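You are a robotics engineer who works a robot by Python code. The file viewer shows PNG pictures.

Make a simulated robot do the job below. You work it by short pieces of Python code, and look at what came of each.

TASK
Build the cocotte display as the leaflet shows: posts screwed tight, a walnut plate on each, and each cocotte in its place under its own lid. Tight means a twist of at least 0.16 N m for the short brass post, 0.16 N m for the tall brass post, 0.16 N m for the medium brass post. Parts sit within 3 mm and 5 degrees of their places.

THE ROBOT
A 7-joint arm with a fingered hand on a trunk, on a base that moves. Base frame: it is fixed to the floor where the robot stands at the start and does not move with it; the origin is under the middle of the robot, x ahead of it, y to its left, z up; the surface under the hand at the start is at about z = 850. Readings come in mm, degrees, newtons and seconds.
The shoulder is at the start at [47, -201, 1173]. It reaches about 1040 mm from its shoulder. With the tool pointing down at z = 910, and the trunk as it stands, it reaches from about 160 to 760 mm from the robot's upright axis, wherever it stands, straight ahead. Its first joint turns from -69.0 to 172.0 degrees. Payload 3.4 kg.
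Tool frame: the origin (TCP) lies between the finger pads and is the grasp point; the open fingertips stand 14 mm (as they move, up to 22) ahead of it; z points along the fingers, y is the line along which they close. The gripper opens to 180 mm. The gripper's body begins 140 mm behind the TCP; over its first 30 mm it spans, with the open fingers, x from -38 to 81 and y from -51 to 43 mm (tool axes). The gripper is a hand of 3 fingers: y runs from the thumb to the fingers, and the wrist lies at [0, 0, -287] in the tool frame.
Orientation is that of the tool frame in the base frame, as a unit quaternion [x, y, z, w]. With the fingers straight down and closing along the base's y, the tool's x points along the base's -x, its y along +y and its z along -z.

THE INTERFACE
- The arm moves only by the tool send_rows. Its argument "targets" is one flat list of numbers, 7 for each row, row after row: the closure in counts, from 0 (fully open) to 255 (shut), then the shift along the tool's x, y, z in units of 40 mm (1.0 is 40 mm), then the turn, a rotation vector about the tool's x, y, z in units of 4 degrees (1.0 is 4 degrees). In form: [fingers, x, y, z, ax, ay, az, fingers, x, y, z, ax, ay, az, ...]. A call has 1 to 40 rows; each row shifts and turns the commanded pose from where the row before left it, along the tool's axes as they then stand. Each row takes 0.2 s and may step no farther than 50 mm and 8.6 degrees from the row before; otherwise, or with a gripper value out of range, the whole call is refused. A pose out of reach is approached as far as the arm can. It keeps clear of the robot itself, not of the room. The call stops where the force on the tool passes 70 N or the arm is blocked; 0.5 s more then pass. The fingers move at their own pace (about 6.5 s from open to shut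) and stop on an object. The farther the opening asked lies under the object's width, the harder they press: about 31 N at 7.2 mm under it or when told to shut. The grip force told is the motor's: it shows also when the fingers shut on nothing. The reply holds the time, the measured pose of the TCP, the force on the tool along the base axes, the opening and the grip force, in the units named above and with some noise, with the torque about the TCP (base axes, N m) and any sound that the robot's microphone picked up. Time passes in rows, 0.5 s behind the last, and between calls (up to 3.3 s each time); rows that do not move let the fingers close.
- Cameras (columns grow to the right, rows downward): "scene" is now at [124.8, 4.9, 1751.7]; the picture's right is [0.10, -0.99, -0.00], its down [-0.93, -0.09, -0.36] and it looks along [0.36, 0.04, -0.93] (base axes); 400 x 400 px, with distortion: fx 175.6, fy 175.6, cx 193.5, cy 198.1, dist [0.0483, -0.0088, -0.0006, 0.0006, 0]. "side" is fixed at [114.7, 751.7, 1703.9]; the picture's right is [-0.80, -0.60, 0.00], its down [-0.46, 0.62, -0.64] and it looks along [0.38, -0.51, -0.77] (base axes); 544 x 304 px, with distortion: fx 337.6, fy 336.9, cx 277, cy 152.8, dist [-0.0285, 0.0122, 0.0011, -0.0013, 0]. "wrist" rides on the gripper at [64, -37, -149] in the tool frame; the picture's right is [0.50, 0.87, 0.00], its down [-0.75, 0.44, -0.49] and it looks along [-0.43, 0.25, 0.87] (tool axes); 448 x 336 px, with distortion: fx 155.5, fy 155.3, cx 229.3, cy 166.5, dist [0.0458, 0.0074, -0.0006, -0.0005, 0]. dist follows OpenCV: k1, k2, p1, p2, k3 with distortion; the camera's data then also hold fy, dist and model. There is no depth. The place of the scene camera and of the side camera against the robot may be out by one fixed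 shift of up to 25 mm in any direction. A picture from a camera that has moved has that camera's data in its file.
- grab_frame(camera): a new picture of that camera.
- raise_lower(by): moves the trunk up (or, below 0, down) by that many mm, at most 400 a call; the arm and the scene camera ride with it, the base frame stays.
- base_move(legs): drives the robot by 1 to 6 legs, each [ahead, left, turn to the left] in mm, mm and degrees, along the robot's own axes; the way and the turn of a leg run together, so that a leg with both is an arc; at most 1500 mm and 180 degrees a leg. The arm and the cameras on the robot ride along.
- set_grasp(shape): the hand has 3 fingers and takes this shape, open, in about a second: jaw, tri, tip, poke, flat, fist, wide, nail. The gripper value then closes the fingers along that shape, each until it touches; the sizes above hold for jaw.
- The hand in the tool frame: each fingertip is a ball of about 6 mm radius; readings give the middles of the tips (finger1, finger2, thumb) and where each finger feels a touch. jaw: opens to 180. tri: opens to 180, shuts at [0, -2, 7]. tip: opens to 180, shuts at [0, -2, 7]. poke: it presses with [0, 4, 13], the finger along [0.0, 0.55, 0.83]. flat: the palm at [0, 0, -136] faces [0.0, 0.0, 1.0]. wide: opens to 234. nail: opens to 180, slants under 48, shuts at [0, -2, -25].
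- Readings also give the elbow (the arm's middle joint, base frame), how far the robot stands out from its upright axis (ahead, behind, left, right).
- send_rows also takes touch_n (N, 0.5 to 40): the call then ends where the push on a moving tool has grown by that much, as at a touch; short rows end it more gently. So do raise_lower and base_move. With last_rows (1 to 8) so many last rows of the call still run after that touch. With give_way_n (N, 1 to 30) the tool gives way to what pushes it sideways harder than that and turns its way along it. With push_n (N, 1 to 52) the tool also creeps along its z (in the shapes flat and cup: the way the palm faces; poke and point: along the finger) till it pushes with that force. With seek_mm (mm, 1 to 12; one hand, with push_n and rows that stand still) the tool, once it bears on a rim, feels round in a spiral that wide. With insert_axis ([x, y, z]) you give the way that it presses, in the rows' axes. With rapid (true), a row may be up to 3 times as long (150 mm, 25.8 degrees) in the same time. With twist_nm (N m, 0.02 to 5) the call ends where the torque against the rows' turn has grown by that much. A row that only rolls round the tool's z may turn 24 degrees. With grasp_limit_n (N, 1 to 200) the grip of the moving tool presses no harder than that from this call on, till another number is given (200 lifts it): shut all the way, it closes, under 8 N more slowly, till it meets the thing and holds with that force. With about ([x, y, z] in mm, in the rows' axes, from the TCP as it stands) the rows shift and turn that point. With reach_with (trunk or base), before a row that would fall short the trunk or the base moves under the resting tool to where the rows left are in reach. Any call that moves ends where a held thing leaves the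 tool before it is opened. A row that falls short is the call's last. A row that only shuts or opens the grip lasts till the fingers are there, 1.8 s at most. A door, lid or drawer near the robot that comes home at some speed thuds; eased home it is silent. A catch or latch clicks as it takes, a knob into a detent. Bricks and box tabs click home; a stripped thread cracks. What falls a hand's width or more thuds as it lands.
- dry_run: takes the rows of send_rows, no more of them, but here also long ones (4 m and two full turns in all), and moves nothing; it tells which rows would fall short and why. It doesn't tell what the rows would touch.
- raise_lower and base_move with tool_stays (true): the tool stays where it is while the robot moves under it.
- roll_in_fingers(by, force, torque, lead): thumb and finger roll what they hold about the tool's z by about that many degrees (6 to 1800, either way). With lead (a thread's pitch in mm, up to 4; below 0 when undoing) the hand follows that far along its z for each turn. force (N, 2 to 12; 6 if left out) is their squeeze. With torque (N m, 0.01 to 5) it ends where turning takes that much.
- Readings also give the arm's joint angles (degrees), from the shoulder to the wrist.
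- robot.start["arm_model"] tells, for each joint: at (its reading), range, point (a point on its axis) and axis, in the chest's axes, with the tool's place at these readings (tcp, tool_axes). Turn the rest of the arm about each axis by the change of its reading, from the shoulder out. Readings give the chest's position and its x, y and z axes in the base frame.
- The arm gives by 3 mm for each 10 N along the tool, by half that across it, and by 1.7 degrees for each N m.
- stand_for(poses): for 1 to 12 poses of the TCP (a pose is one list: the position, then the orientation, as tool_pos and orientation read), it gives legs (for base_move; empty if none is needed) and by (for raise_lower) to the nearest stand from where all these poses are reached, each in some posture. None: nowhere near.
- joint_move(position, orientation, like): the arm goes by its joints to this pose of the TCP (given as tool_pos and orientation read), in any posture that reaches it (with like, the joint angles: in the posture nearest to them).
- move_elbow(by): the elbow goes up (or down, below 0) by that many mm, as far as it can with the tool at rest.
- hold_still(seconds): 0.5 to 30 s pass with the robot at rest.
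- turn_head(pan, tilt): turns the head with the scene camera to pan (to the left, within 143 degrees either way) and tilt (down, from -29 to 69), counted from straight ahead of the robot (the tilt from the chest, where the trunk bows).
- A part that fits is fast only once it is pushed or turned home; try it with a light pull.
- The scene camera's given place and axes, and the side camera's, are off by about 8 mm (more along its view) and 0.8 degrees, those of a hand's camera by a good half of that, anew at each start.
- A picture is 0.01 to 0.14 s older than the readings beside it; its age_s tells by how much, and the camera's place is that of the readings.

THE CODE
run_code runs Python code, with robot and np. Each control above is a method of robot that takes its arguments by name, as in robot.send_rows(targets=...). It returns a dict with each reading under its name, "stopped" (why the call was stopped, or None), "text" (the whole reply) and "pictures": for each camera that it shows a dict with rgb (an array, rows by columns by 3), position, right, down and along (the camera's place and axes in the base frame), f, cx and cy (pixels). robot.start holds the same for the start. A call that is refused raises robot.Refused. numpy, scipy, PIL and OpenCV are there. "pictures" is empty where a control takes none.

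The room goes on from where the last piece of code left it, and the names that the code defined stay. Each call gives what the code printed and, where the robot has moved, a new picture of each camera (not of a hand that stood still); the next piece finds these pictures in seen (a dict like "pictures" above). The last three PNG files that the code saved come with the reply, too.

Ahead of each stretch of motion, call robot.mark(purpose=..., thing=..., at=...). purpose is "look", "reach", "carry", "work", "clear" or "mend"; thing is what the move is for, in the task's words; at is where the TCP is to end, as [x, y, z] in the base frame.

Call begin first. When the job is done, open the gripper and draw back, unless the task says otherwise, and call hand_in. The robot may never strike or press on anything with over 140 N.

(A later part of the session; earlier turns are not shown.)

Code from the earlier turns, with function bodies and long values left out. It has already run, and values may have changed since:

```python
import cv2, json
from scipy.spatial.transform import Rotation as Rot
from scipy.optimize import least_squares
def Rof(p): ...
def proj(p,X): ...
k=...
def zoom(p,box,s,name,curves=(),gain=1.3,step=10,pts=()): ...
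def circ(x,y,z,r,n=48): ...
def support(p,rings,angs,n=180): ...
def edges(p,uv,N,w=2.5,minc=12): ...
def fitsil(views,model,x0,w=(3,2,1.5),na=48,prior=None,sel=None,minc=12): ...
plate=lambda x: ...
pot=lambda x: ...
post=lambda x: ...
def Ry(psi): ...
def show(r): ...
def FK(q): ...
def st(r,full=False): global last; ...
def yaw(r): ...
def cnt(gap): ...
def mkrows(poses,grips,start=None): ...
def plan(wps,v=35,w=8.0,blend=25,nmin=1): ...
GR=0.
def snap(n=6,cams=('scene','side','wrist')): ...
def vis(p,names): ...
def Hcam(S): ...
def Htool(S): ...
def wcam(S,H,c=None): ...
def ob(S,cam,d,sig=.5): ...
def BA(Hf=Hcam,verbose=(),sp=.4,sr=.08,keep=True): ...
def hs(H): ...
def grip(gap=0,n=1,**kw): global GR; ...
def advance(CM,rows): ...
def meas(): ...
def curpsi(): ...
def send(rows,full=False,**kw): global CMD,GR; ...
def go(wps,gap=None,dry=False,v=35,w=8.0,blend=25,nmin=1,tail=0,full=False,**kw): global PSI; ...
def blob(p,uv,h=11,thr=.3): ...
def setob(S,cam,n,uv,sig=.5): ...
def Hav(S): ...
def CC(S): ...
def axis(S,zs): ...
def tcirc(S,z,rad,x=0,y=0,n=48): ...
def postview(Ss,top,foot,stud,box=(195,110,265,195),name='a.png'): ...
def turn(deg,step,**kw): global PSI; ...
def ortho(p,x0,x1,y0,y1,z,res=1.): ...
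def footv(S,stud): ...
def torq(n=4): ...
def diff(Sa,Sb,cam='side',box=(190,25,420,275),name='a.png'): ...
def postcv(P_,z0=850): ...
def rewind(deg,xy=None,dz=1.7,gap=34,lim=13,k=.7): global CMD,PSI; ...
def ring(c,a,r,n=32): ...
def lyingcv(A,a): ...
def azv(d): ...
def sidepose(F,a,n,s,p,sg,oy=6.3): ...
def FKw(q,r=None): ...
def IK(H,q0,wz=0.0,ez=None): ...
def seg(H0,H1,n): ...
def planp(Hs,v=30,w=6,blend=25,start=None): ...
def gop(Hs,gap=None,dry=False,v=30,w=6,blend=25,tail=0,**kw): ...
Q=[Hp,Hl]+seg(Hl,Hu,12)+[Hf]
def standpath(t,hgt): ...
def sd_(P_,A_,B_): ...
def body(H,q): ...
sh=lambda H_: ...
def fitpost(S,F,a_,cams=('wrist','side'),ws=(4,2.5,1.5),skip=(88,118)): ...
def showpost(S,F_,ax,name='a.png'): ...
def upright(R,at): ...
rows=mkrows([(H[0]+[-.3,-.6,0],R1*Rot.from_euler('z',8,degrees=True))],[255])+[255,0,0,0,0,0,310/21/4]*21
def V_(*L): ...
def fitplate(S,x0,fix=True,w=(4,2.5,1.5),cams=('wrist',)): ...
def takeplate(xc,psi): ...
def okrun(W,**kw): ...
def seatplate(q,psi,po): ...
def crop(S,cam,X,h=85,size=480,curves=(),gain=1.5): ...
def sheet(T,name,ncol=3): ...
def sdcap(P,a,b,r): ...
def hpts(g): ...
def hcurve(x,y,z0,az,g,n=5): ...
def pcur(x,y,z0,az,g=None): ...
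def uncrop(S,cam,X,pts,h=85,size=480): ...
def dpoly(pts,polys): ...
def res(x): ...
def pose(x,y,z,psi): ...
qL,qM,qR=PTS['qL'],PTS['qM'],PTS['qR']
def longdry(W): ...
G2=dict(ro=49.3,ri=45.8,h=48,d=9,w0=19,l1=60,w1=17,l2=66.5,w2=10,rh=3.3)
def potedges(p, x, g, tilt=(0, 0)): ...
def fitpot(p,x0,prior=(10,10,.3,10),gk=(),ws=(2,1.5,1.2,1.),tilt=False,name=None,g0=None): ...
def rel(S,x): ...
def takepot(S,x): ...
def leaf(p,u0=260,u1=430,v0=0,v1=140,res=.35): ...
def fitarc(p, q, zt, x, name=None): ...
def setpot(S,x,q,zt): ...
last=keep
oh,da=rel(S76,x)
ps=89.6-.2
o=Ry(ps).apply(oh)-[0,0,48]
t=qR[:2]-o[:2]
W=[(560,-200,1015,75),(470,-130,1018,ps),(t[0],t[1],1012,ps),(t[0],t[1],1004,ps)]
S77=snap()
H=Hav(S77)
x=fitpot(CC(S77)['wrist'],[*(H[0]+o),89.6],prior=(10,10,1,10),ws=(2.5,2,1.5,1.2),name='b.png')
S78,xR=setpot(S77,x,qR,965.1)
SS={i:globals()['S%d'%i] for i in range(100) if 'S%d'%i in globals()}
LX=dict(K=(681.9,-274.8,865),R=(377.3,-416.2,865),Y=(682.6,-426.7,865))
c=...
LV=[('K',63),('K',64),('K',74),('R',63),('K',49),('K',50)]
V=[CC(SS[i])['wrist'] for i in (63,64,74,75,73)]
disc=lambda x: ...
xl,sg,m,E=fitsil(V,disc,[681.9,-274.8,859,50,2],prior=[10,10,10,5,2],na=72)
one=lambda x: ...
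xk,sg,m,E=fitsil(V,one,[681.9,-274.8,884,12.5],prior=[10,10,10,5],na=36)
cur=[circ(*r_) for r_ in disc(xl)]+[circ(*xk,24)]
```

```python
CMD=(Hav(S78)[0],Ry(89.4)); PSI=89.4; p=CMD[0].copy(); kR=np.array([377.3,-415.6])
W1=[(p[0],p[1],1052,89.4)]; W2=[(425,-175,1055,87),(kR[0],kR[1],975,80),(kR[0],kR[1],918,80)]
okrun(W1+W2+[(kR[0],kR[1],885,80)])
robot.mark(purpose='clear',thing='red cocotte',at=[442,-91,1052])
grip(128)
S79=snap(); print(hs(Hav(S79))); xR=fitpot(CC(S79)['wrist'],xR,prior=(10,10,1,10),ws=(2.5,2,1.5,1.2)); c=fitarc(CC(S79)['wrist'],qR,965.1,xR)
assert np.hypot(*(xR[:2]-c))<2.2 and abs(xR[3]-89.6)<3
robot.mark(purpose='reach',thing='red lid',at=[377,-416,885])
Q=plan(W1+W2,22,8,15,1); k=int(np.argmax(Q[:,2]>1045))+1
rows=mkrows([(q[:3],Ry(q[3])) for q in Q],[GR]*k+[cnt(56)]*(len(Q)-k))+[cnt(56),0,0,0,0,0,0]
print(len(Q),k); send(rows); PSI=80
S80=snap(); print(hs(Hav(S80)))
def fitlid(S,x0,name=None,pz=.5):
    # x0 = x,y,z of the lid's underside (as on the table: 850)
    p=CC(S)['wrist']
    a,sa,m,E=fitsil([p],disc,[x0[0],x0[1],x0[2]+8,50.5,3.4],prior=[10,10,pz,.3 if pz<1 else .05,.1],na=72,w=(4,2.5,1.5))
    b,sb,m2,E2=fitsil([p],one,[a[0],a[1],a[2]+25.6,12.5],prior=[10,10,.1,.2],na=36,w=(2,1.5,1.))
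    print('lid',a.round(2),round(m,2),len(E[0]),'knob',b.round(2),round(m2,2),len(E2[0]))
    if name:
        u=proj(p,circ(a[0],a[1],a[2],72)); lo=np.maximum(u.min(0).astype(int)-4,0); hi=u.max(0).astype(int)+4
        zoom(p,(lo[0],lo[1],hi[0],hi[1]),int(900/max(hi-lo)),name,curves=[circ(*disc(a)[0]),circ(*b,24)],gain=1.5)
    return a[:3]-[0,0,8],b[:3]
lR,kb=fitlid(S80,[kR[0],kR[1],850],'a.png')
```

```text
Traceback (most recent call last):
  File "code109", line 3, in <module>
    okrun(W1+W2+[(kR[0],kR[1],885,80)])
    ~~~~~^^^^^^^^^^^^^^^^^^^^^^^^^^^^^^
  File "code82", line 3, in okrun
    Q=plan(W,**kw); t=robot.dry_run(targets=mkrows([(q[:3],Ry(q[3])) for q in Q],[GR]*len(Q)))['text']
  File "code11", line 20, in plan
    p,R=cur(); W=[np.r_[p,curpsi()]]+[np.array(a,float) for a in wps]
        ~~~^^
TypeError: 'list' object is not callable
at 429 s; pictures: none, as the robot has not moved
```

```python
def cur(): return CMD
def fitlid(S,x0,name=None,pz=.5):
    # x0 = x,y,z of the lid's underside (as on the table: 850)
    p=CC(S)['wrist']
    a,sa,m,E=fitsil([p],disc,[x0[0],x0[1],x0[2]+8,50.5,3.4],prior=[10,10,pz,.3 if pz<1 else .05,.1],na=72,w=(4,2.5,1.5))
    b,sb,m2,E2=fitsil([p],one,[a[0],a[1],a[2]+25.6,12.5],prior=[10,10,.1,.2],na=36,w=(2,1.5,1.))
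    print('lid',a.round(2),round(m,2),len(E[0]),'knob',b.round(2),round(m2,2),len(E2[0]))
    if name:
        u=proj(p,circ(a[0],a[1],a[2],72)); lo=np.maximum(u.min(0).astype(int)-4,0); hi=u.max(0).astype(int)+4
        zoom(p,(lo[0],lo[1],hi[0],hi[1]),int(900/max(hi-lo)),name,curves=[circ(*disc(a)[0]),circ(*b,24)],gain=1.5)
    return a[:3]-[0,0,8],b[:3]
CMD=(Hav(S78)[0],Ry(89.4)); PSI=89.4; p=CMD[0].copy(); kR=np.array([377.3,-415.6])
W1=[(p[0],p[1],1052,89.4)]; W2=[(425,-175,1055,87),(kR[0],kR[1],975,80),(kR[0],kR[1],918,80)]
okrun(W1+W2+[(kR[0],kR[1],885,80)])
robot.mark(purpose='clear',thing='red cocotte',at=[442,-91,1052])
grip(128)
S79=snap(); print(hs(Hav(S79))); xR=fitpot(CC(S79)['wrist'],xR,prior=(10,10,1,10),ws=(2.5,2,1.5,1.2)); c=fitarc(CC(S79)['wrist'],qR,965.1,xR)
assert np.hypot(*(xR[:2]-c))<2.2 and abs(xR[3]-89.6)<3
robot.mark(purpose='reach',thing='red lid',at=[377,-416,885])
Q=plan(W1+W2,22,8,15,1); k=int(np.argmax(Q[:,2]>1045))+1
rows=mkrows([(q[:3],Ry(q[3])) for q in Q],[GR]*k+[cnt(56)]*(len(Q)-k))+[cnt(56),0,0,0,0,0,0]
print(len(Q),k); send(rows); PSI=80
S80=snap(); print(hs(Hav(S80)))
lR,kb=fitlid(S80,[kR[0],kR[1],850],'a.png')
```

```text
t 430.6 pos [443.4, -92.1, 991.2] yaw 89.4 tilt [-0.16  0.33] F [0.2, -0.6, 0.0] T [0.02, 0.01, 0.01] gap 126.9 gf 0.1 stopped None
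   q [90.9, 44.2, -90.3, 133.0, 89.6, -89.7, -90.4] elbow [334.5, -442.8, 1279.8] base [9.2, 1.8, 0.1] chest [19.0, -2.1, 1283.1]
    {'mean force': [0.01, 0.38, -0.9], "joints allow a turn about the tool's z of": [260.0, -80.0]}
   tips [[60.5, 34.9, 7.6], [-60.7, 35.3, 8.3], [-0.6, -70.0, 6.5]]
(array([443.4, -91.2, 990.9]), array([-0.17,  0.31]), 89.3)
pot [441.75 -90.29 963.11  89.4 ] [0.06 0.06 0.1  0.11] med 0.2 [58, 51, 61]
plate centre [441.72 -89.99] [0.1  0.13] 36  pot-plate [ 0.03 -0.31]
24 4
t 436.0 pos [376.7, -416.6, 916.7] yaw 80.0 tilt [-0.16  0.01] F [0.3, 0.7, 0.3] T [0.04, 0.0, -0.03] gap 56.6 gf 0.1 stopped None
   q [78.1, 91.4, -91.6, 134.9, 79.6, -79.8, -125.5] elbow [62.4, -581.2, 1275.8] base [9.2, 1.8, 0.1] chest [16.2, -4.0, 1283.1]
    {"joints allow a turn about the tool's z of": [290.0, -40.0]}
   meas-cmd [-0.6 -1.  -1.3]
(array([ 376.4, -415.4,  917.1]), array([-0.13,  0.  ]), 80.0)
lid [ 378.15 -417.12  858.09   50.69    3.39] 0.1 65 knob [ 378.29 -417.21  883.69   12.48] 0.09 30
at 436 s; pictures: scene, wrist, side, a.png
```

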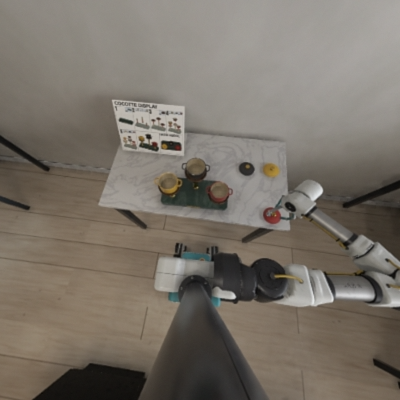

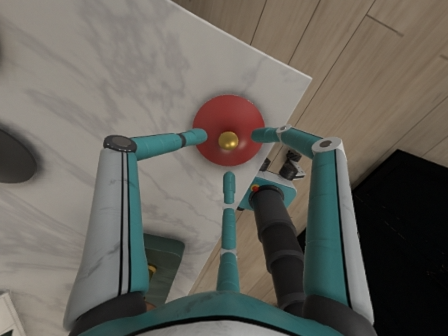

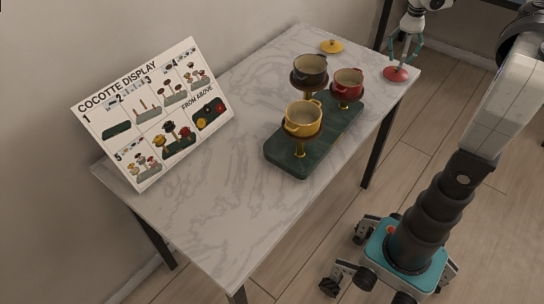

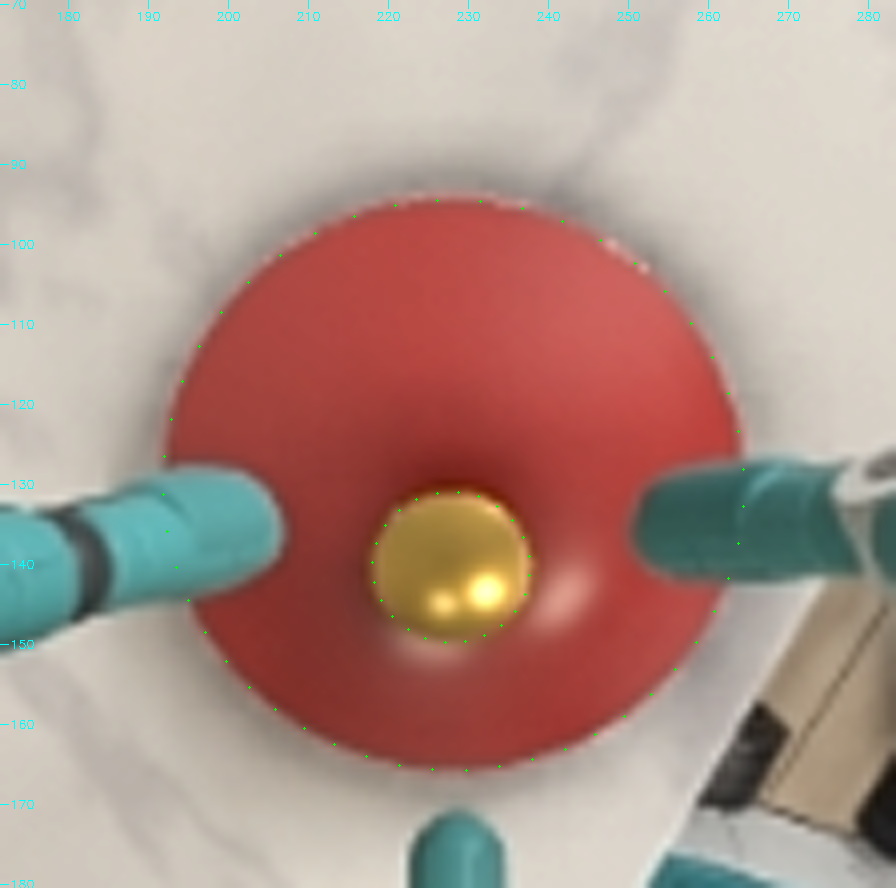

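```python
def takelid(S,kb):
    H=Hav(S); off=(H[0]-CMD[0])*.7
    go([(kb[0]-off[0],kb[1]-off[1],900,PSI),(kb[0]-off[0],kb[1]-off[1],885.3-off[2]*.7,PSI)],v=8,blend=5,gap=44)
    grip(0,2,grasp_limit_n=14)
    S=snap(); H=Hav(S); print(hs(H)); l,k=fitlid(S,[H[0][0],H[0][1],850],'a.png'); print('in hand',l-H[0],k-H[0])
    return S,l,k
S81,lR,kb=takelid(S80,kb)
```

```text
7 rows
t 437.7 pos [378.8, -418.2, 885.4] yaw 80.0 tilt [-0.09 -0.07] F [-0.3, -0.3, 0.2] T [0.02, -0.02, -0.01] gap 44.9 gf 0.0 stopped None
   q [74.6, 90.2, -93.8, 133.2, 75.6, -75.6, -125.1] elbow [67.3, -584.8, 1270.4] base [9.2, 1.8, 0.1] chest [16.3, -4.0, 1283.1]
    {"joints allow a turn about the tool's z of": [290.0, -40.0]}
   meas-cmd [-0.1 -0.8 -0.4]
t 440.2 pos [379.2, -418.1, 885.2] yaw 80.0 tilt [-0.16  0.01] F [-1.0, 0.5, 0.0] T [-0.01, 0.04, -0.01] gap 21.4 gf 9.7 stopped None
   q [74.6, 90.2, -93.8, 133.1, 75.7, -75.5, -125.1] elbow [67.3, -584.8, 1270.4] base [9.2, 1.8, 0.1] chest [16.5, -4.2, 1283.1]
    {'mean force': [0.19, 0.07, -0.04], 'touch': [[11.5, 5.7, 4.9], [-8.8, 6.1, 6.0], [-0.1, -12.4, 5.8]], "joints allow a turn about the tool's z of": [290.0, -40.0]}
   tips [[13.8, 8.0, 7.1], [-11.7, 7.7, 6.9], [0.2, -15.3, 6.7]]
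(array([ 378.7, -417.1,  885.3]), array([-0.11,  0.02]), 80.0)
lid [ 378.13 -417.42  858.1    51.02    3.39] 0.18 58 knob [ 379.02 -416.75  883.7    12.62] 0.1 34
in hand [ -0.54  -0.28 -35.23] [ 0.36  0.39 -1.63]
at 440 s; pictures: scene, wrist, side, a.png
```

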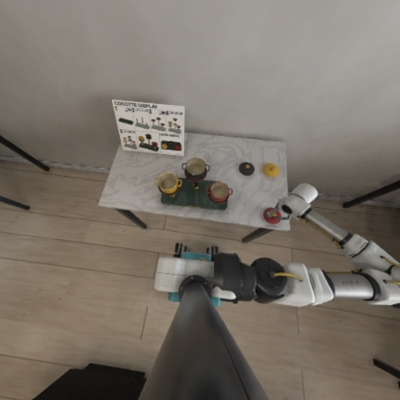

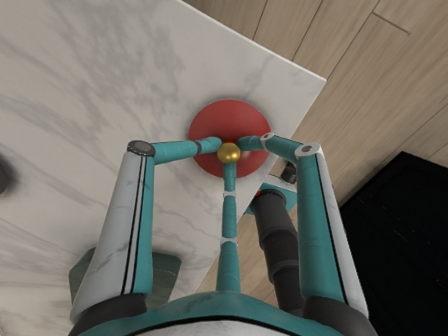

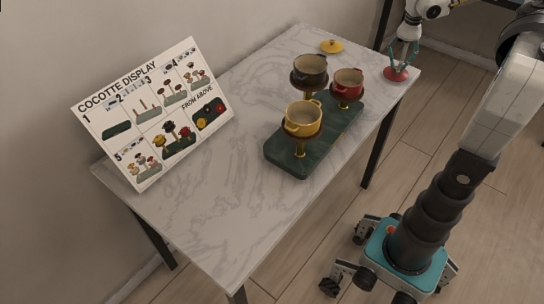

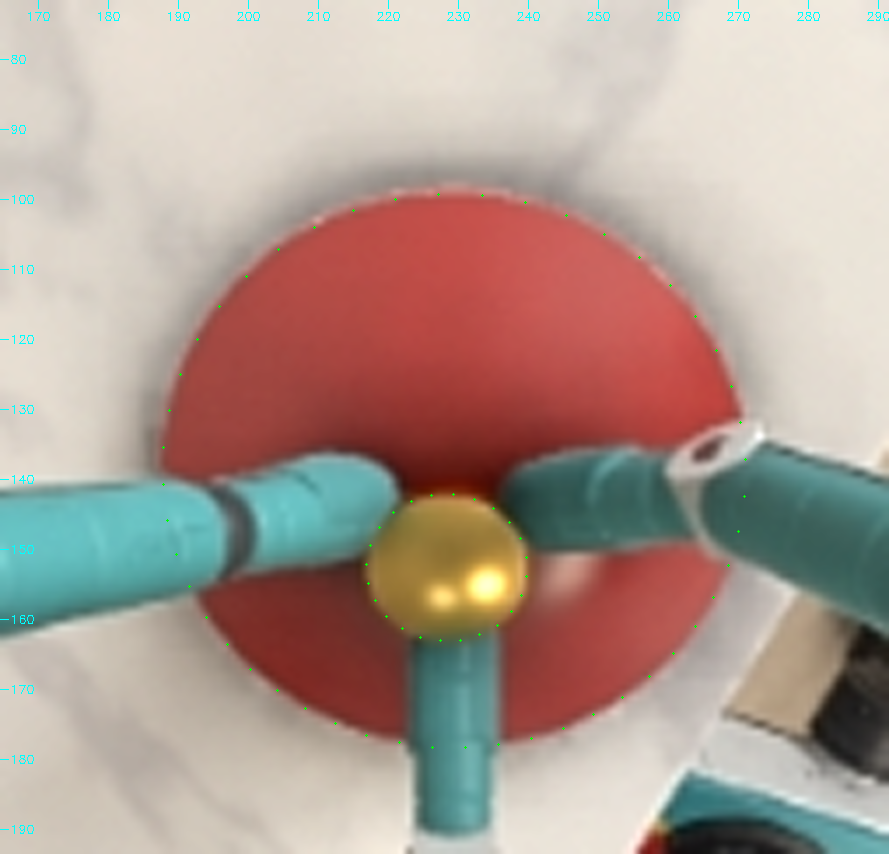

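```python
robot.mark(purpose='carry',thing='red lid',at=[441,-91,1041])
p=CMD[0].copy(); o=lR-Hav(S81)[0]; t=np.array([441.4,-90.8])-o[:2]
W=[(p[0],p[1],925,80),(415,-220,1068,80),(t[0],t[1],1070,80),(t[0],t[1],1058,80)]
okrun(W); r=go(W,v=22,blend=25,tail=2)
S82=snap(); H=Hav(S82); print(hs(H)); l,kb=fitlid(S82,H[0]+o,'a.png',pz=3); print(l-H[0],kb-H[0])
sheet([crop(S82,c_,l,h=90,curves=[circ(l[0],l[1],l[2]+8,50.5),circ(xR[0],xR[1],1011,49.7)]) for c_ in ('scene','side','wrist')],'b.png')
```

```text
22 rows
t 445.8 pos [441.5, -92.0, 1057.2] yaw 79.9 tilt [-0.12  0.5 ] F [-0.5, 0.4, -2.3] T [0.0, -0.02, 0.0] gap 20.6 gf 14.8 stopped None
   q [96.9, 43.8, -84.8, 132.2, 99.4, -93.7, -81.0] elbow [333.8, -440.5, 1317.2] base [9.2, 1.8, 0.1] chest [19.2, -1.8, 1282.9]
    {'mean force': [-0.07, -0.05, -2.37], 'touch': [[11.7, 5.4, 7.9], [-9.6, 5.0, 6.3], [-0.1, -12.1, 3.1]], "joints allow a turn about the tool's z of": [250.0, -90.0]}
   meas-cmd [-0.4 -1.5 -0.8]
(array([ 441.9,  -91.1, 1057.6]), array([-0.13,  0.49]), 80.0)
lid [ 443.14  -92.17 1036.37   50.5     3.4 ] 0.23 53 knob [ 442.26  -92.65 1061.96   12.43] 0.11 28
[  1.21  -1.05 -29.2 ] [ 0.33 -1.53  4.39]
at 446 s; pictures: scene, wrist, side, a.png, b.png
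```

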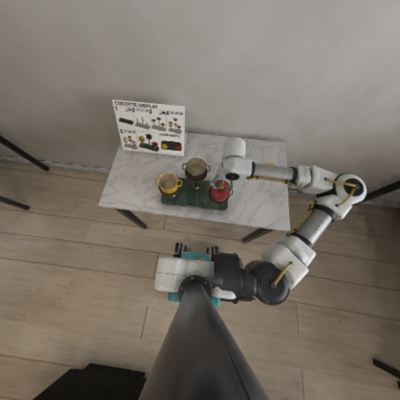

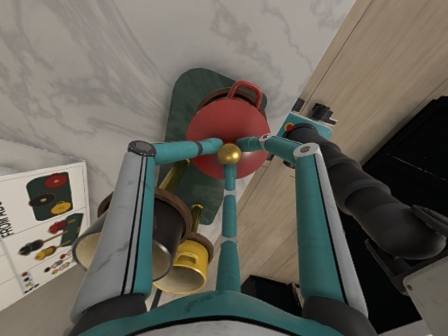

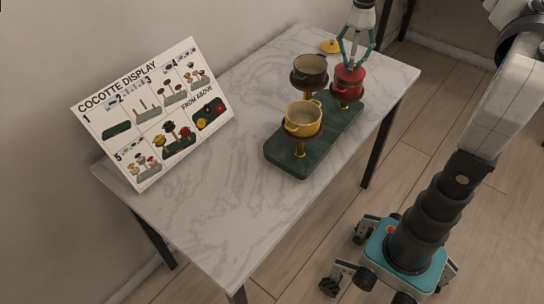

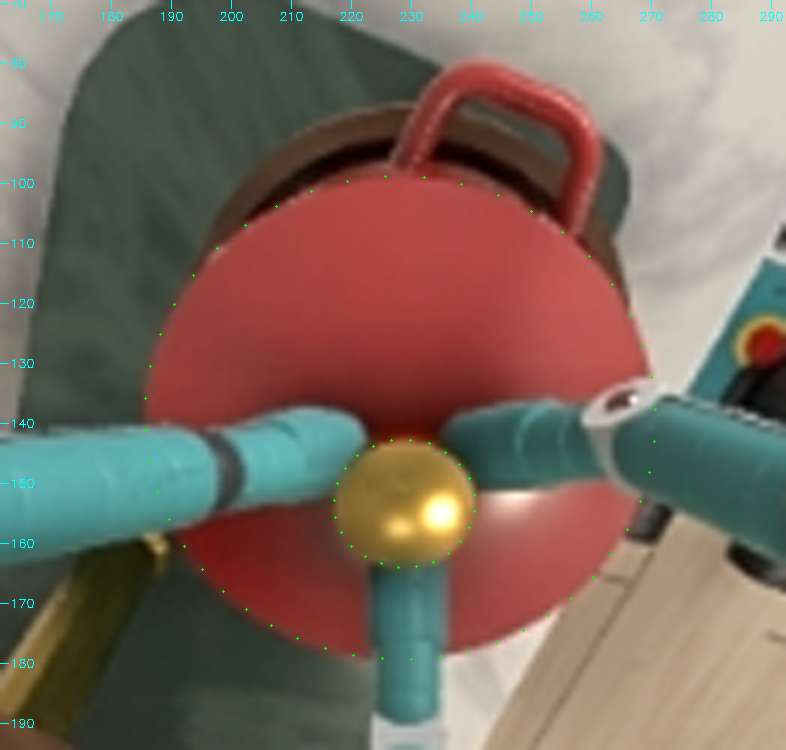

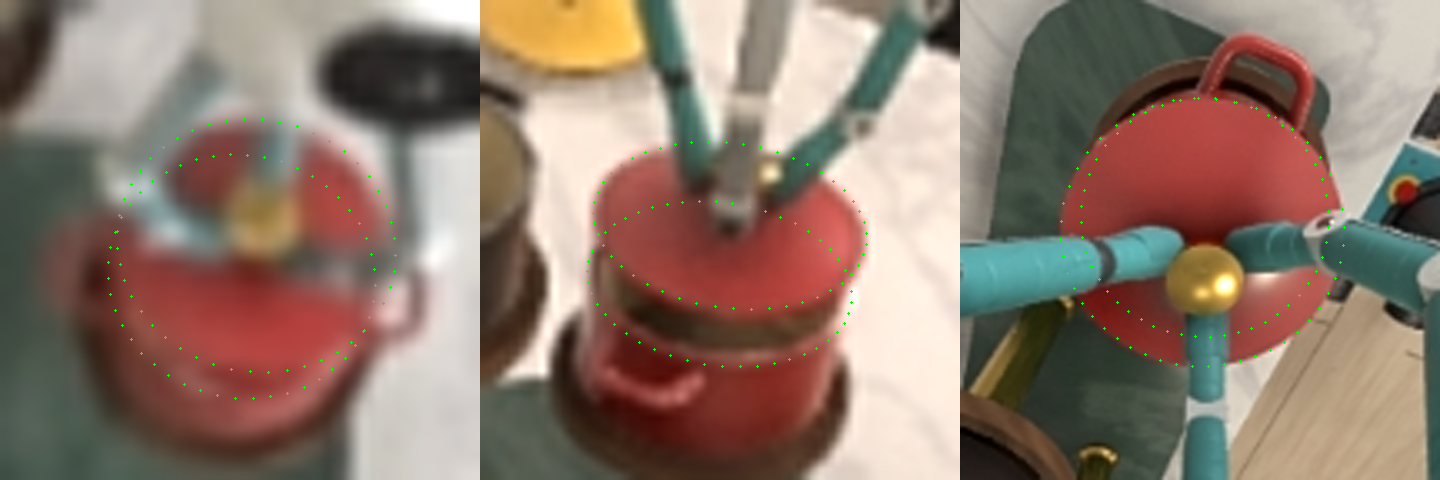

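```python
LG=dict(r=50.7,rk=12.48,hk=25.6,th=3.4)
def lidedges(p,x,g):
    R=Rot.from_rotvec(np.radians([x[3],x[4],0])); U=[];N=[]
    for rings,na in (([(0,0,0,g['r']),(0,0,-g['th'],g['r'])],90),([(0,0,g['hk'],g['rk'])],40)):
        a=np.linspace(0,2*np.pi,na,endpoint=False); n=np.c_[np.cos(a),np.sin(a)]
        uv=proj(p,R.apply(np.vstack([circ(*r_,n=360) for r_ in rings]))+x[:3]); U.append(uv[(uv@n.T).argmax(0)]); N.append(n)
    return np.vstack(U),np.vstack(N)
def fitlid5(p,x0,prior=(10,10,5,6,6),gk=(),name=None,ws=(3,2,1.3,1.)):
    x0=np.r_[x0,[LG[k] for k in gk]]; x=x0.copy(); pr=np.r_[prior,[2]*len(gk)]; im=p['rgb'].astype(int)
    teal=cv2.dilate(((im[...,1]-im[...,0]>12)&(im[...,2]-im[...,0]>10)&(im[...,1]>55)).astype(np.uint8),np.ones((5,5)))>0
    def mod(x):
        g=dict(LG); g.update(zip(gk,x[5:])); return lidedges(p,x,g)
    for w in ws:
        u,N=mod(x); e,ok=edges(p,u,N,w,6); ui=u.round().astype(int); ok&=~teal[ui[:,1],ui[:,0]]|(np.arange(len(u))>=90)
        s=least_squares(lambda x:np.r_[((mod(x)[0]-e)*N).sum(1)[ok]/.2,(x-x0)/pr],x,loss='cauchy'); x=s.x
    print('lid5',x.round(2),np.sqrt(np.diag(np.linalg.pinv(s.jac.T@s.jac))).round(2),'med',round(np.median(abs(s.fun))*.2,2),ok[:90].sum(),ok[90:].sum())
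    if name:
        u,N=mod(x); lo=np.maximum(u.min(0).astype(int)-24,0); hi=u.max(0).astype(int)+14; zoom(p,(lo[0],lo[1],hi[0],hi[1]),int(900/max(hi-lo)),name,pts=u[ok],gain=1.6)
    return x
x=fitlid5(CC(S80)['wrist'],[378.2,-417.1,858,0,0],prior=(10,10,.01,.01,.01),gk=('r','rk','hk')); LG.update(r=x[5],rk=x[6],hk=x[7])
x=fitlid5(CC(S81)['wrist'],[378.2,-417.1,858,0,0])
xl=fitlid5(CC(S82)['wrist'],[443,-92,1036,0,0],name='a.png'); print(xl[:3]-Hav(S82)[0])
def fithandle(p,x0,zt,xl,name=None):
    # pot position from what the lid leaves visible: handles and the plate's rim
    hull=cv2.convexHull(np.vstack([lidedges(p,xl,LG)[0],proj(p,circ(x0[0],x0[1],x0[2]+48,50))]).astype(np.float32)); x0=np.array(x0,float); x=x0.copy()
    for w in (2,1.5,1.2):
        u,N,K=potedges(p,x,G2); e,ok=edges(p,u,N,w,6); ok&=(K==2)&np.array([cv2.pointPolygonTest(hull,(float(a),float(b)),True)<-2.5 for a,b in u])
        s=least_squares(lambda x:np.r_[((potedges(p,x,G2)[0]-e)*N).sum(1)[ok]/.25,(x-x0)/[4,4,.1,.15]],x,loss='cauchy'); x=s.x
    print('pot by handle',x.round(2),ok.sum()); return x
xp=fithandle(CC(S82)['wrist'],[441.4,-90.8,963,89.45],965.1,xl); fitarc(CC(S82)['wrist'],qR,965.1,xp)
```

```text
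lid5 [ 378.22 -417.12  858.     -0.      0.     50.69   12.5    25.3 ] [0.06 0.07 0.01 0.01 0.01 0.05 0.07 0.33] med 0.1 73 37
lid5 [ 378.61 -417.67  859.58   -1.18    1.44] [0.06 0.09 0.19 0.17 0.15] med 0.13 68 40
lid5 [ 442.79  -91.92 1035.97    0.64   -1.6 ] [0.06 0.08 0.17 0.14 0.17] med 0.11 62 37
[  0.86  -0.8  -21.6 ]
pot by handle [441.66 -91.34 963.01  89.45] 29
plate centre [441.29 -90.34] [0.19 0.17] 32  pot-plate [ 0.37 -0.99]
at 446 s; pictures: a.png
```

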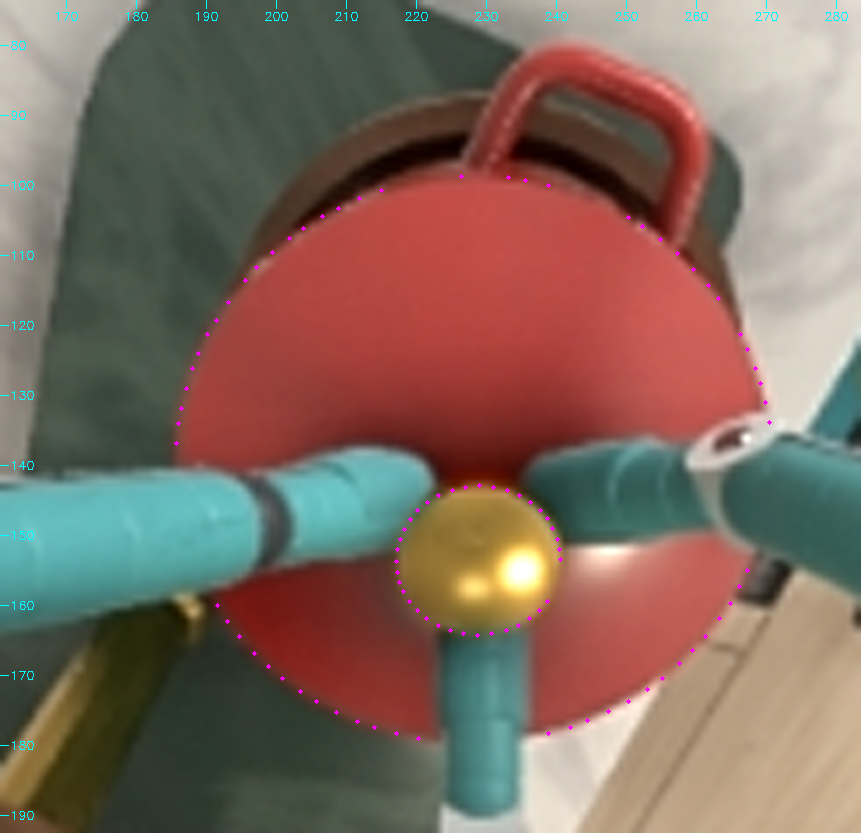

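```python
def setlid(S,xl,c,zr):
    H=Hav(S); p,R=CMD; dR=Rot.from_rotvec(np.radians([-xl[3]*.85,-xl[4]*.85,0])); o=xl[:3]-H[0]
    d=np.r_[(c-xl[:2])*.9,0]+o-dR.apply(o); g=xl[2]-8-zr; print('shift',d.round(2),'gap',round(g,1))
    if np.hypot(*d[:2])>5: raise RuntimeError('far off')
    n1=max(2,int(np.ceil((g-4)/3))); P=[(p+(d-[0,0,g-4])*f,Rot.from_rotvec(dR.as_rotvec()*f)*R) for f in np.arange(1,n1+1)/n1]
    P+=[(P[-1][0]-[0,0,1.5*k],P[-1][1]) for k in range(1,10)]
    send(mkrows(P,[GR]*len(P)),touch_n=4.5)
    S=snap(); H=Hav(S); print(hs(H)); x=fitlid5(CC(S)['wrist'],[*(H[0]+dR.apply(o)),0,0],name='a.png'); print('edge top over the rim',round(x[2]-zr,1),'in hand',(x[:3]-H[0]).round(1))
    sheet([crop(S,c_,x[:3],h=80,curves=[circ(c[0],c[1],zr+3.4,50.5)]) for c_ in ('scene','side','wrist')],'b.png')
    return S,x
xl2=xl.copy(); xl2[:3]+=[-.15,.4,-1]
S83,xl=setlid(S82,xl2,np.array([441.5,-90.9]),1011)
xp=fithandle(CC(S83)['wrist'],[441.4,-90.8,963,89.45],965.1,xl); fitarc(CC(S83)['wrist'],qR,965.1,xp)
```

```text
shift [-0.49  0.78  0.01] gap 16.0
t 448.9 pos [442.9, -90.9, 1037.4] yaw 79.9 tilt [-1.32 -0.21] F [-0.1, 0.3, -1.8] T [-0.01, 0.03, -0.01] gap 20.7 gf 13.9 stopped stopped in row 13: the force on the tool changed by as much as was asked; the commanded pose now lies on the row's line, as far along as the tool got
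   q [95.3, 43.3, -86.5, 131.5, 97.6, -93.0, -81.3] elbow [339.9, -437.0, 1306.8] base [9.1, 1.8, 0.1] chest [19.0, -1.6, 1282.8]
    {'touch': [[12.5, 6.2, 7.4], [-9.0, 5.9, 6.0], [-0.2, -12.4, 1.5]], "joints allow a turn about the tool's z of": [250.0, -90.0], 'stopped in row 13': "the force on the tool changed by as much as was asked; the commanded pose now lies on the row's line, as far along as the tool got"}
(array([ 442.1,  -90.2, 1037.4]), array([-1.26, -0.12]), 80.0)
lid5 [ 442.43  -91.42 1015.73    0.09   -0.27] [0.05 0.07 0.17 0.16 0.16] med 0.13 67 38
edge top over the rim 4.7 in hand [  0.3  -1.2 -21.6]
pot by handle [441.53 -91.72 963.    89.39] 43
plate centre [441.37 -90.13] [0.13 0.13] 30  pot-plate [ 0.16 -1.59]
at 449 s; pictures: scene, wrist, side, a.png, b.png
```

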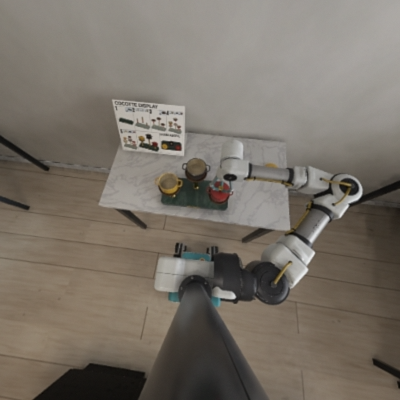

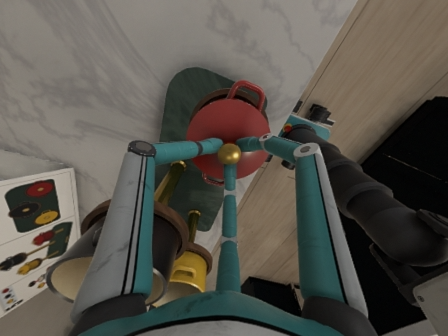

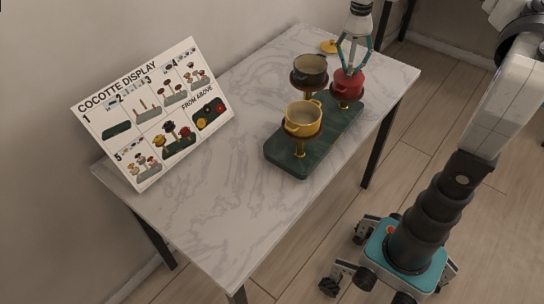

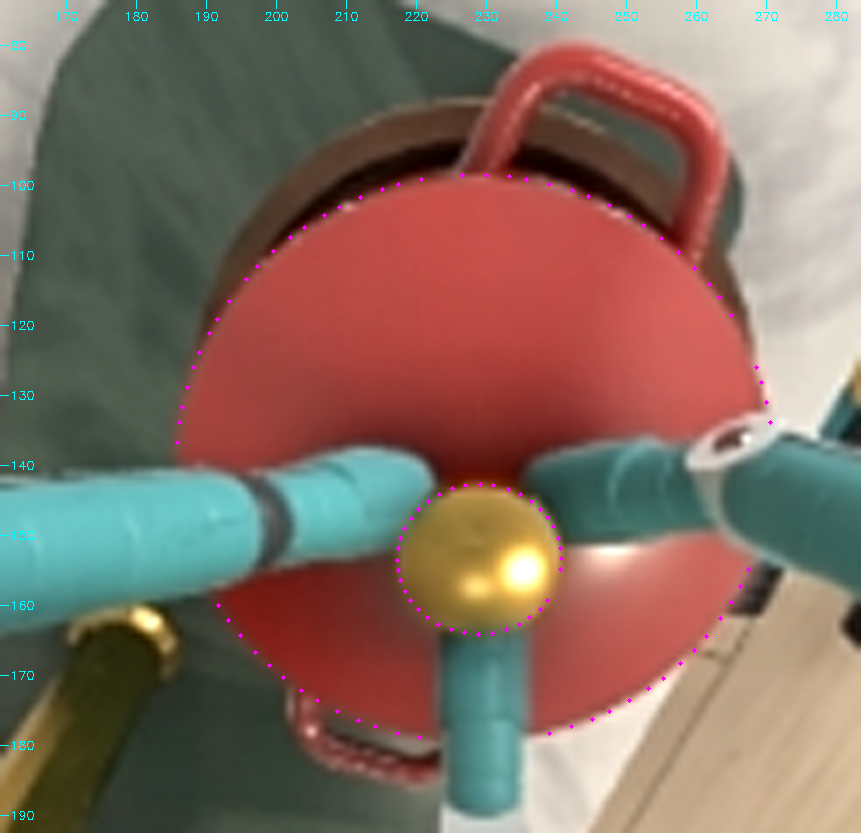

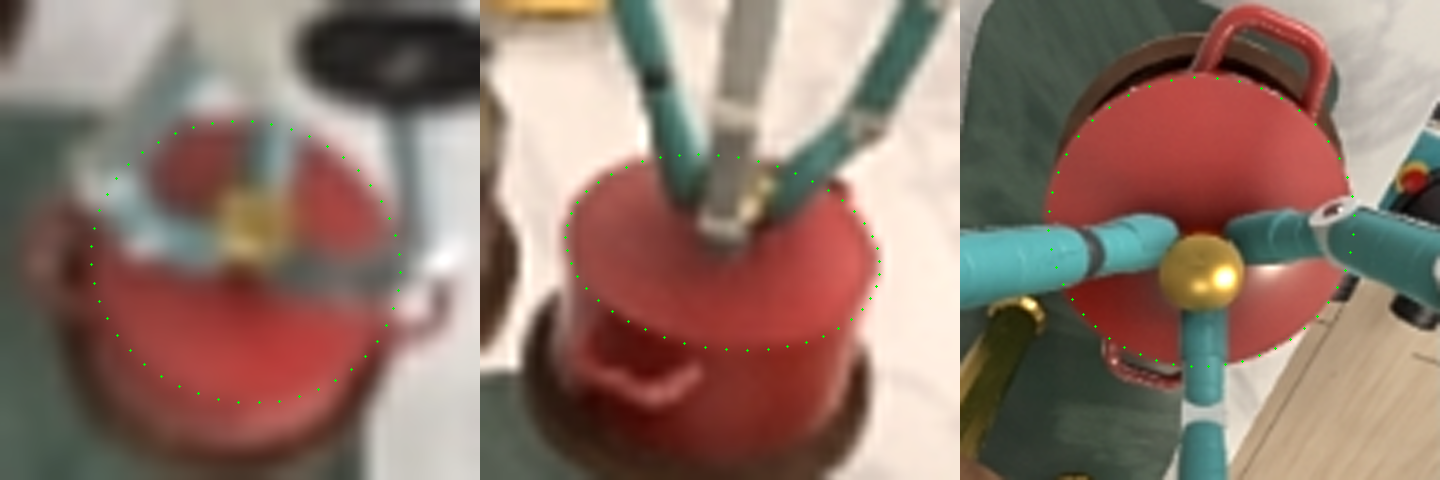

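```python
robot.mark(purpose='work',thing='red lid',at=[442,-91,1036])
send([GR,0,0,0,0,0,0]*4,push_n=5)
S84=snap(); H=Hav(S84); print(hs(H)); xl=fitlid5(CC(S84)['wrist'],xl)
robot.mark(purpose='clear',thing='red lid',at=[442,-91,1075])
CMD=Hav(S84); grip(50)
S85=snap(); H=Hav(S85); print(hs(H)); xl=fitlid5(CC(S85)['wrist'],xl,name='a.png'); xp=fithandle(CC(S85)['wrist'],[441.4,-90.8,963,89.45],965.1,xl); fitarc(CC(S85)['wrist'],qR,965.1,xp)
```

```text
t 449.9 pos [443.1, -91.0, 1037.3] yaw 79.9 tilt [-1.23 -0.14] F [-0.7, -0.7, 3.5] T [-0.01, 0.08, 0.01] gap 20.6 gf 13.9 stopped None
   q [95.2, 43.3, -86.5, 131.4, 97.5, -93.0, -81.4] elbow [335.9, -437.7, 1307.1] base [9.2, 1.8, 0.1] chest [19.2, -2.9, 1283.1]
    {'mean force': [-0.17, 0.38, 1.81], 'touch': [[12.0, 5.4, 8.4], [-8.7, 6.0, 5.4], [-0.4, -11.9, 2.4]], "joints allow a turn about the tool's z of": [250.0, -90.0]}
(array([ 442.3,  -90.3, 1037.2]), array([-1.18, -0.07]), 80.0)
lid5 [ 442.64  -91.56 1015.91   -0.38   -0.22] [0.06 0.08 0.18 0.15 0.17] med 0.14 67 37
t 451.7 pos [443.2, -91.4, 1037.3] yaw 79.9 tilt [-1.23 -0.14] F [1.4, -0.1, 0.5] T [-0.02, -0.01, 0.04] gap 48.9 gf 0.1 stopped None
   q [95.2, 43.4, -86.5, 131.5, 97.5, -93.0, -81.4] elbow [335.9, -437.7, 1307.1] base [9.2, 1.8, 0.1] chest [19.7, -3.1, 1283.0]
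    {'mean force': [-0.18, 0.24, -0.18], "joints allow a turn about the tool's z of": [250.0, -90.0]}
   tips [[27.8, 16.1, 7.7], [-27.0, 16.6, 6.8], [0.1, -31.1, 6.8]]
(array([ 443. ,  -91. , 1037.8]), array([-1.21, -0.07]), 80.0)
lid5 [ 443.14  -91.96 1016.49   -0.51   -0.18] [0.05 0.08 0.18 0.15 0.16] med 0.1 66 37
pot by handle [442.19 -91.56 963.    89.47] 37
plate centre [441.93 -90.43] [0.14 0.14] 32  pot-plate [ 0.26 -1.13]
at 452 s; pictures: scene, wrist, side, a.png
```

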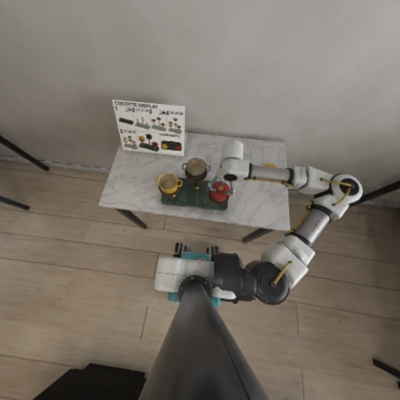

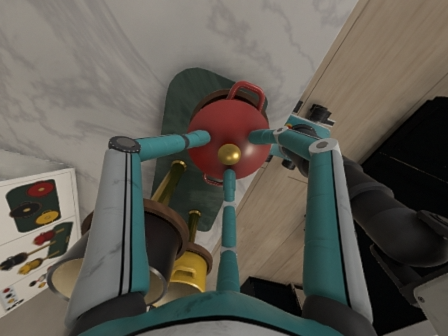

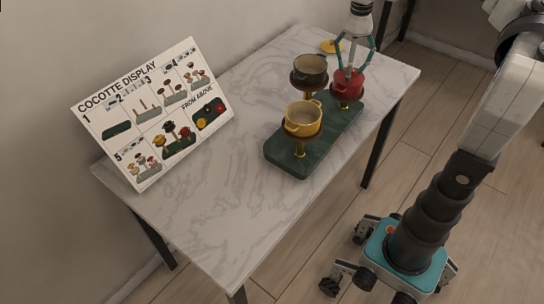

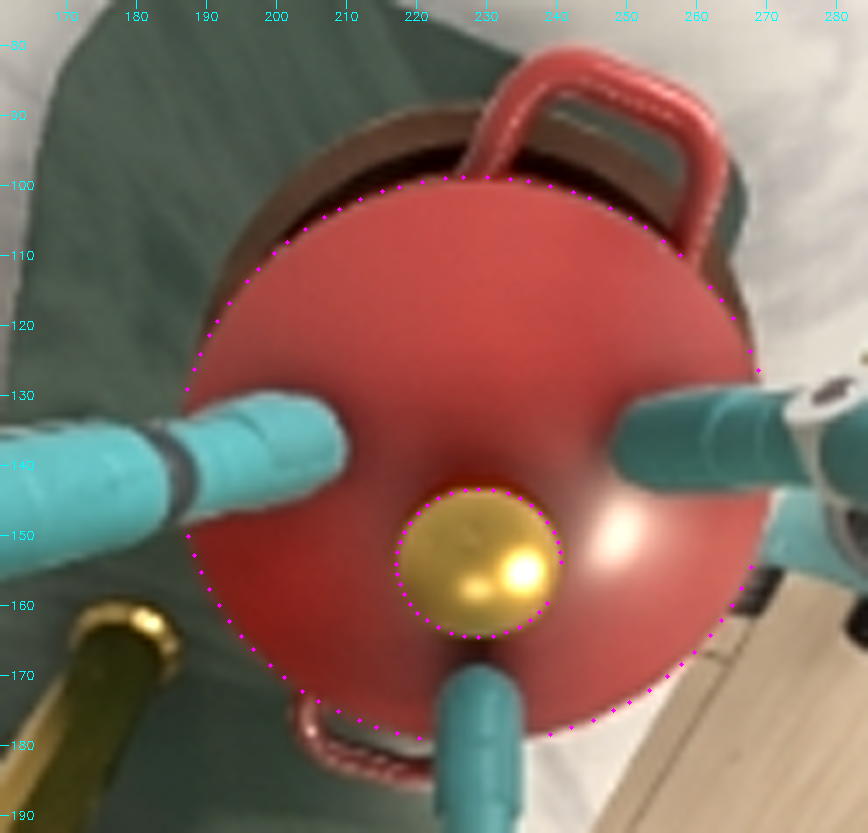

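```python
CMD=Hav(S85); p=CMD[0].copy(); kY=np.array([682.6,-426.4])
robot.mark(purpose='reach',thing='yellow lid',at=[683,-426,885])
W=[(p[0],p[1],1078,80),(520,-200,1060,80),(kY[0],kY[1],960,80),(kY[0],kY[1],918,80)]
okrun(W+[(kY[0],kY[1],885,80)]); r=go(W,v=24,blend=15,tail=1,gap=56)
S86=snap(); print(hs(Hav(S86))); lY,kb=fitlid(S86,[kY[0],kY[1],850],'a.png')
sheet([crop(S86,c_,(441.5,-91,1000),h=80,curves=[circ(441.5,-91,1014.4,50.5)]) for c_ in ('scene','side','wrist')],'b.png')
```

```text
24 rows
t 457.0 pos [681.6, -428.4, 916.6] yaw 79.9 tilt [-0.19 -0.31] F [0.6, -0.4, -0.1] T [-0.03, 0.0, 0.01] gap 55.2 gf 0.1 stopped None
   q [84.1, 48.4, -89.9, 70.6, 86.7, -83.9, -147.5] elbow [312.7, -465.9, 1247.8] base [9.2, 1.8, 0.1] chest [20.5, -3.9, 1282.1]
    {"joints allow a turn about the tool's z of": [320.0, -20.0]}
   meas-cmd [-1.  -2.  -1.4]
(array([ 681.5, -428.2,  915.8]), array([-0.17, -0.35]), 79.9)
lid [ 685.61 -429.02  858.1    50.81    3.4 ] 0.09 60 knob [ 685.37 -428.92  883.7    12.5 ] 0.09 17
at 457 s; pictures: scene, wrist, side, a.png, b.png
```

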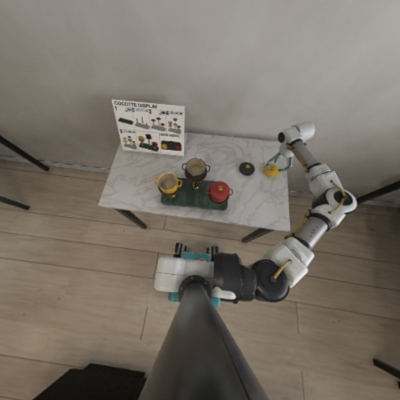

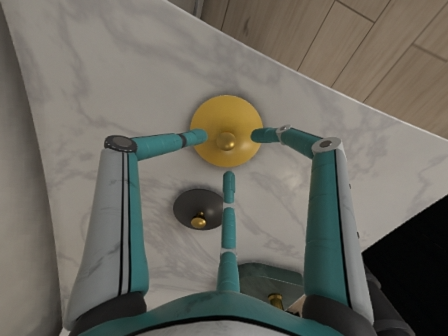

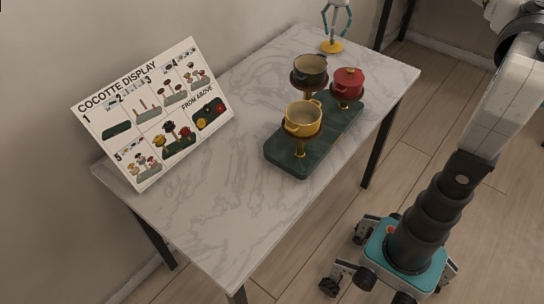

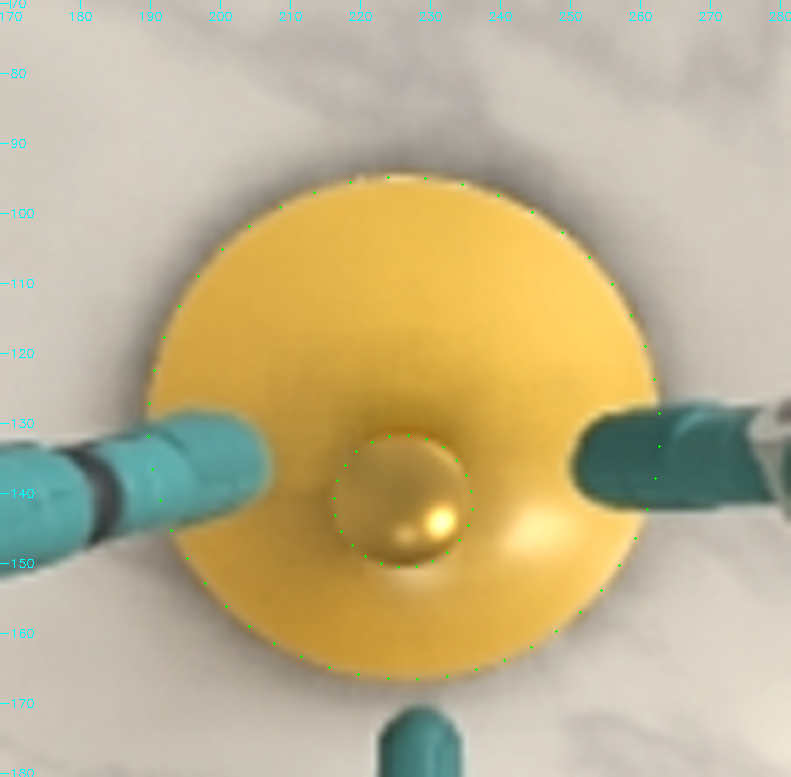

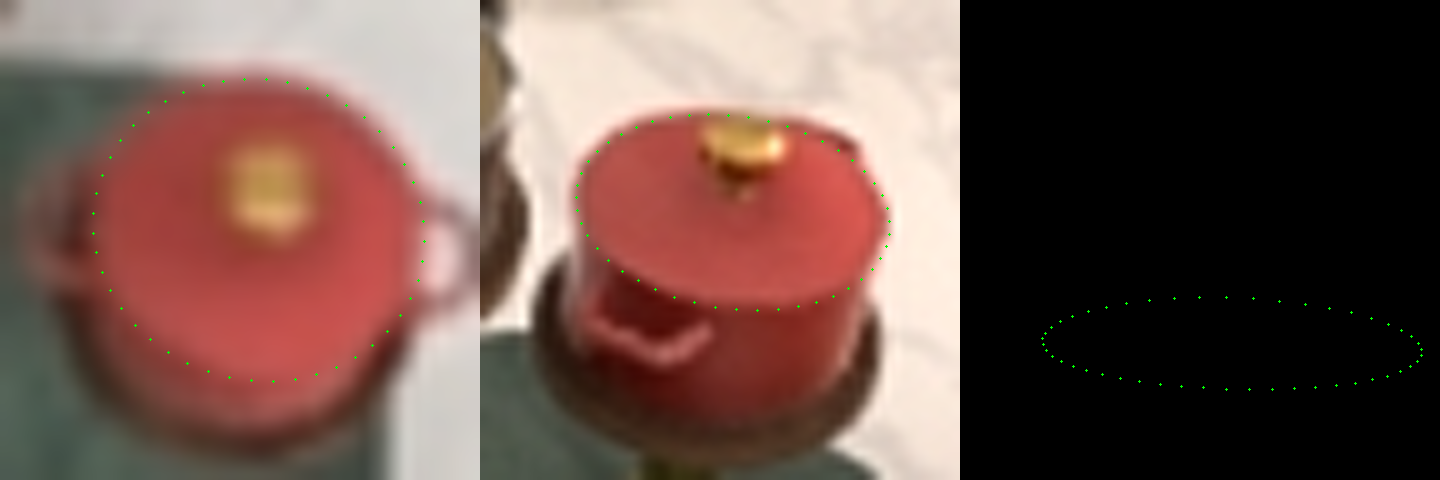

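```python
S87,lY,kb=takelid(S86,(kb+lY)/2)
assert len(last['touch'])==3 and 17<last['finger_gap']<25
robot.mark(purpose='carry',thing='yellow lid',at=[443,179,1089])
p=CMD[0].copy(); t=np.array([442.7,178.8])+[0,.5]
W=[(p[0],p[1],930,80),(595,-150,1168,80),(t[0]+3,t[1]-8,1168,80),(t[0],t[1],1130,80),(t[0],t[1],1107,80)]
okrun(W); r=go(W,v=24,blend=25,tail=2)
S88=snap(); H=Hav(S88); print(hs(H)); xl=fitlid5(CC(S88)['wrist'],[*(H[0]-[0,0,23]),0,0],name='b.png'); print(xl[:3]-H[0])
xp=fithandle(CC(S88)['wrist'],[442.7,178.8,1013.8,89.45],1016,xl); c=fitarc(CC(S88)['wrist'],qL,1016,xp)
```

```text
7 rows
t 458.9 pos [684.9, -429.0, 883.5] yaw 79.9 tilt [-0.19 -0.31] F [0.2, 0.0, 0.5] T [-0.02, 0.0, 0.01] gap 44.2 gf 0.0 stopped None
   q [81.3, 46.9, -89.9, 67.7, 85.8, -81.2, -148.6] elbow [318.2, -455.0, 1233.4] base [9.2, 1.8, 0.1] chest [20.5, -3.8, 1282.1]
    {"joints allow a turn about the tool's z of": [320.0, -20.0]}
   meas-cmd [-1.4 -1.3 -2.9]
t 461.4 pos [684.4, -429.3, 883.6] yaw 79.9 tilt [-0.19 -0.31] F [-0.2, 0.1, -0.9] T [0.01, -0.03, -0.05] gap 22.2 gf 14.2 stopped None
   q [81.3, 47.0, -89.9, 68.0, 85.8, -81.2, -148.5] elbow [317.1, -458.5, 1233.3] base [9.2, 1.8, 0.1] chest [20.9, -4.1, 1282.0]
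    {'mean force': [-0.08, 0.2, -0.05], 'touch': [[11.0, 5.7, 5.2], [-10.1, 5.4, 6.0], [-0.5, -12.0, 1.7]], "joints allow a turn about the tool's z of": [320.0, -20.0]}
   tips [[11.8, 7.0, 6.7], [-10.5, 6.5, 6.1], [0.1, -14.0, 5.4]]
(array([ 683.8, -428.9,  884.1]), array([-0.16, -0.36]), 79.9)
lid [ 684.21 -427.88  858.05   51.88    3.39] 0.11 58 knob [ 683.47 -427.3   883.65   12.76] 0.11 26
in hand [  0.42   1.07 -34.08] [-0.32  1.64 -0.48]
37 rows
t 470.2 pos [439.3, 180.7, 1101.5] yaw 80.0 tilt [-0.24  0.1 ] F [-0.6, -0.1, -2.3] T [0.0, 0.01, 0.01] gap 22.2 gf 14.3 stopped None
   q [106.2, 3.0, -87.4, 103.5, 105.5, -89.8, -69.1] elbow [406.6, -186.3, 1386.0] base [9.2, 1.8, 0.1] chest [20.6, 0.6, 1281.9]
    {'mean force': [0.2, -0.25, -2.36], 'touch': [[9.4, 4.7, 4.8], [-10.4, 4.9, 6.6], [-0.4, -13.5, 4.8]], "joints allow a turn about the tool's z of": [280.0, -100.0]}
   meas-cmd [-3.4  1.4 -5.5]
(array([ 439.6,  181.1, 1101.8]), array([-0.26,  0.03]), 80.0)
lid5 [ 441.32  180.7  1080.45   -0.26   -0.19] [0.06 0.09 0.17 0.16 0.16] med 0.1 60 26
[  1.73  -0.4  -21.39]
pot by handle [ 442.39  179.52 1013.81   89.44] 32
plate centre [442.96 180.02] [0.12 0.12] 35  pot-plate [-0.57 -0.5 ]
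at 470 s; pictures: scene, wrist, side, a.png, b.png
```

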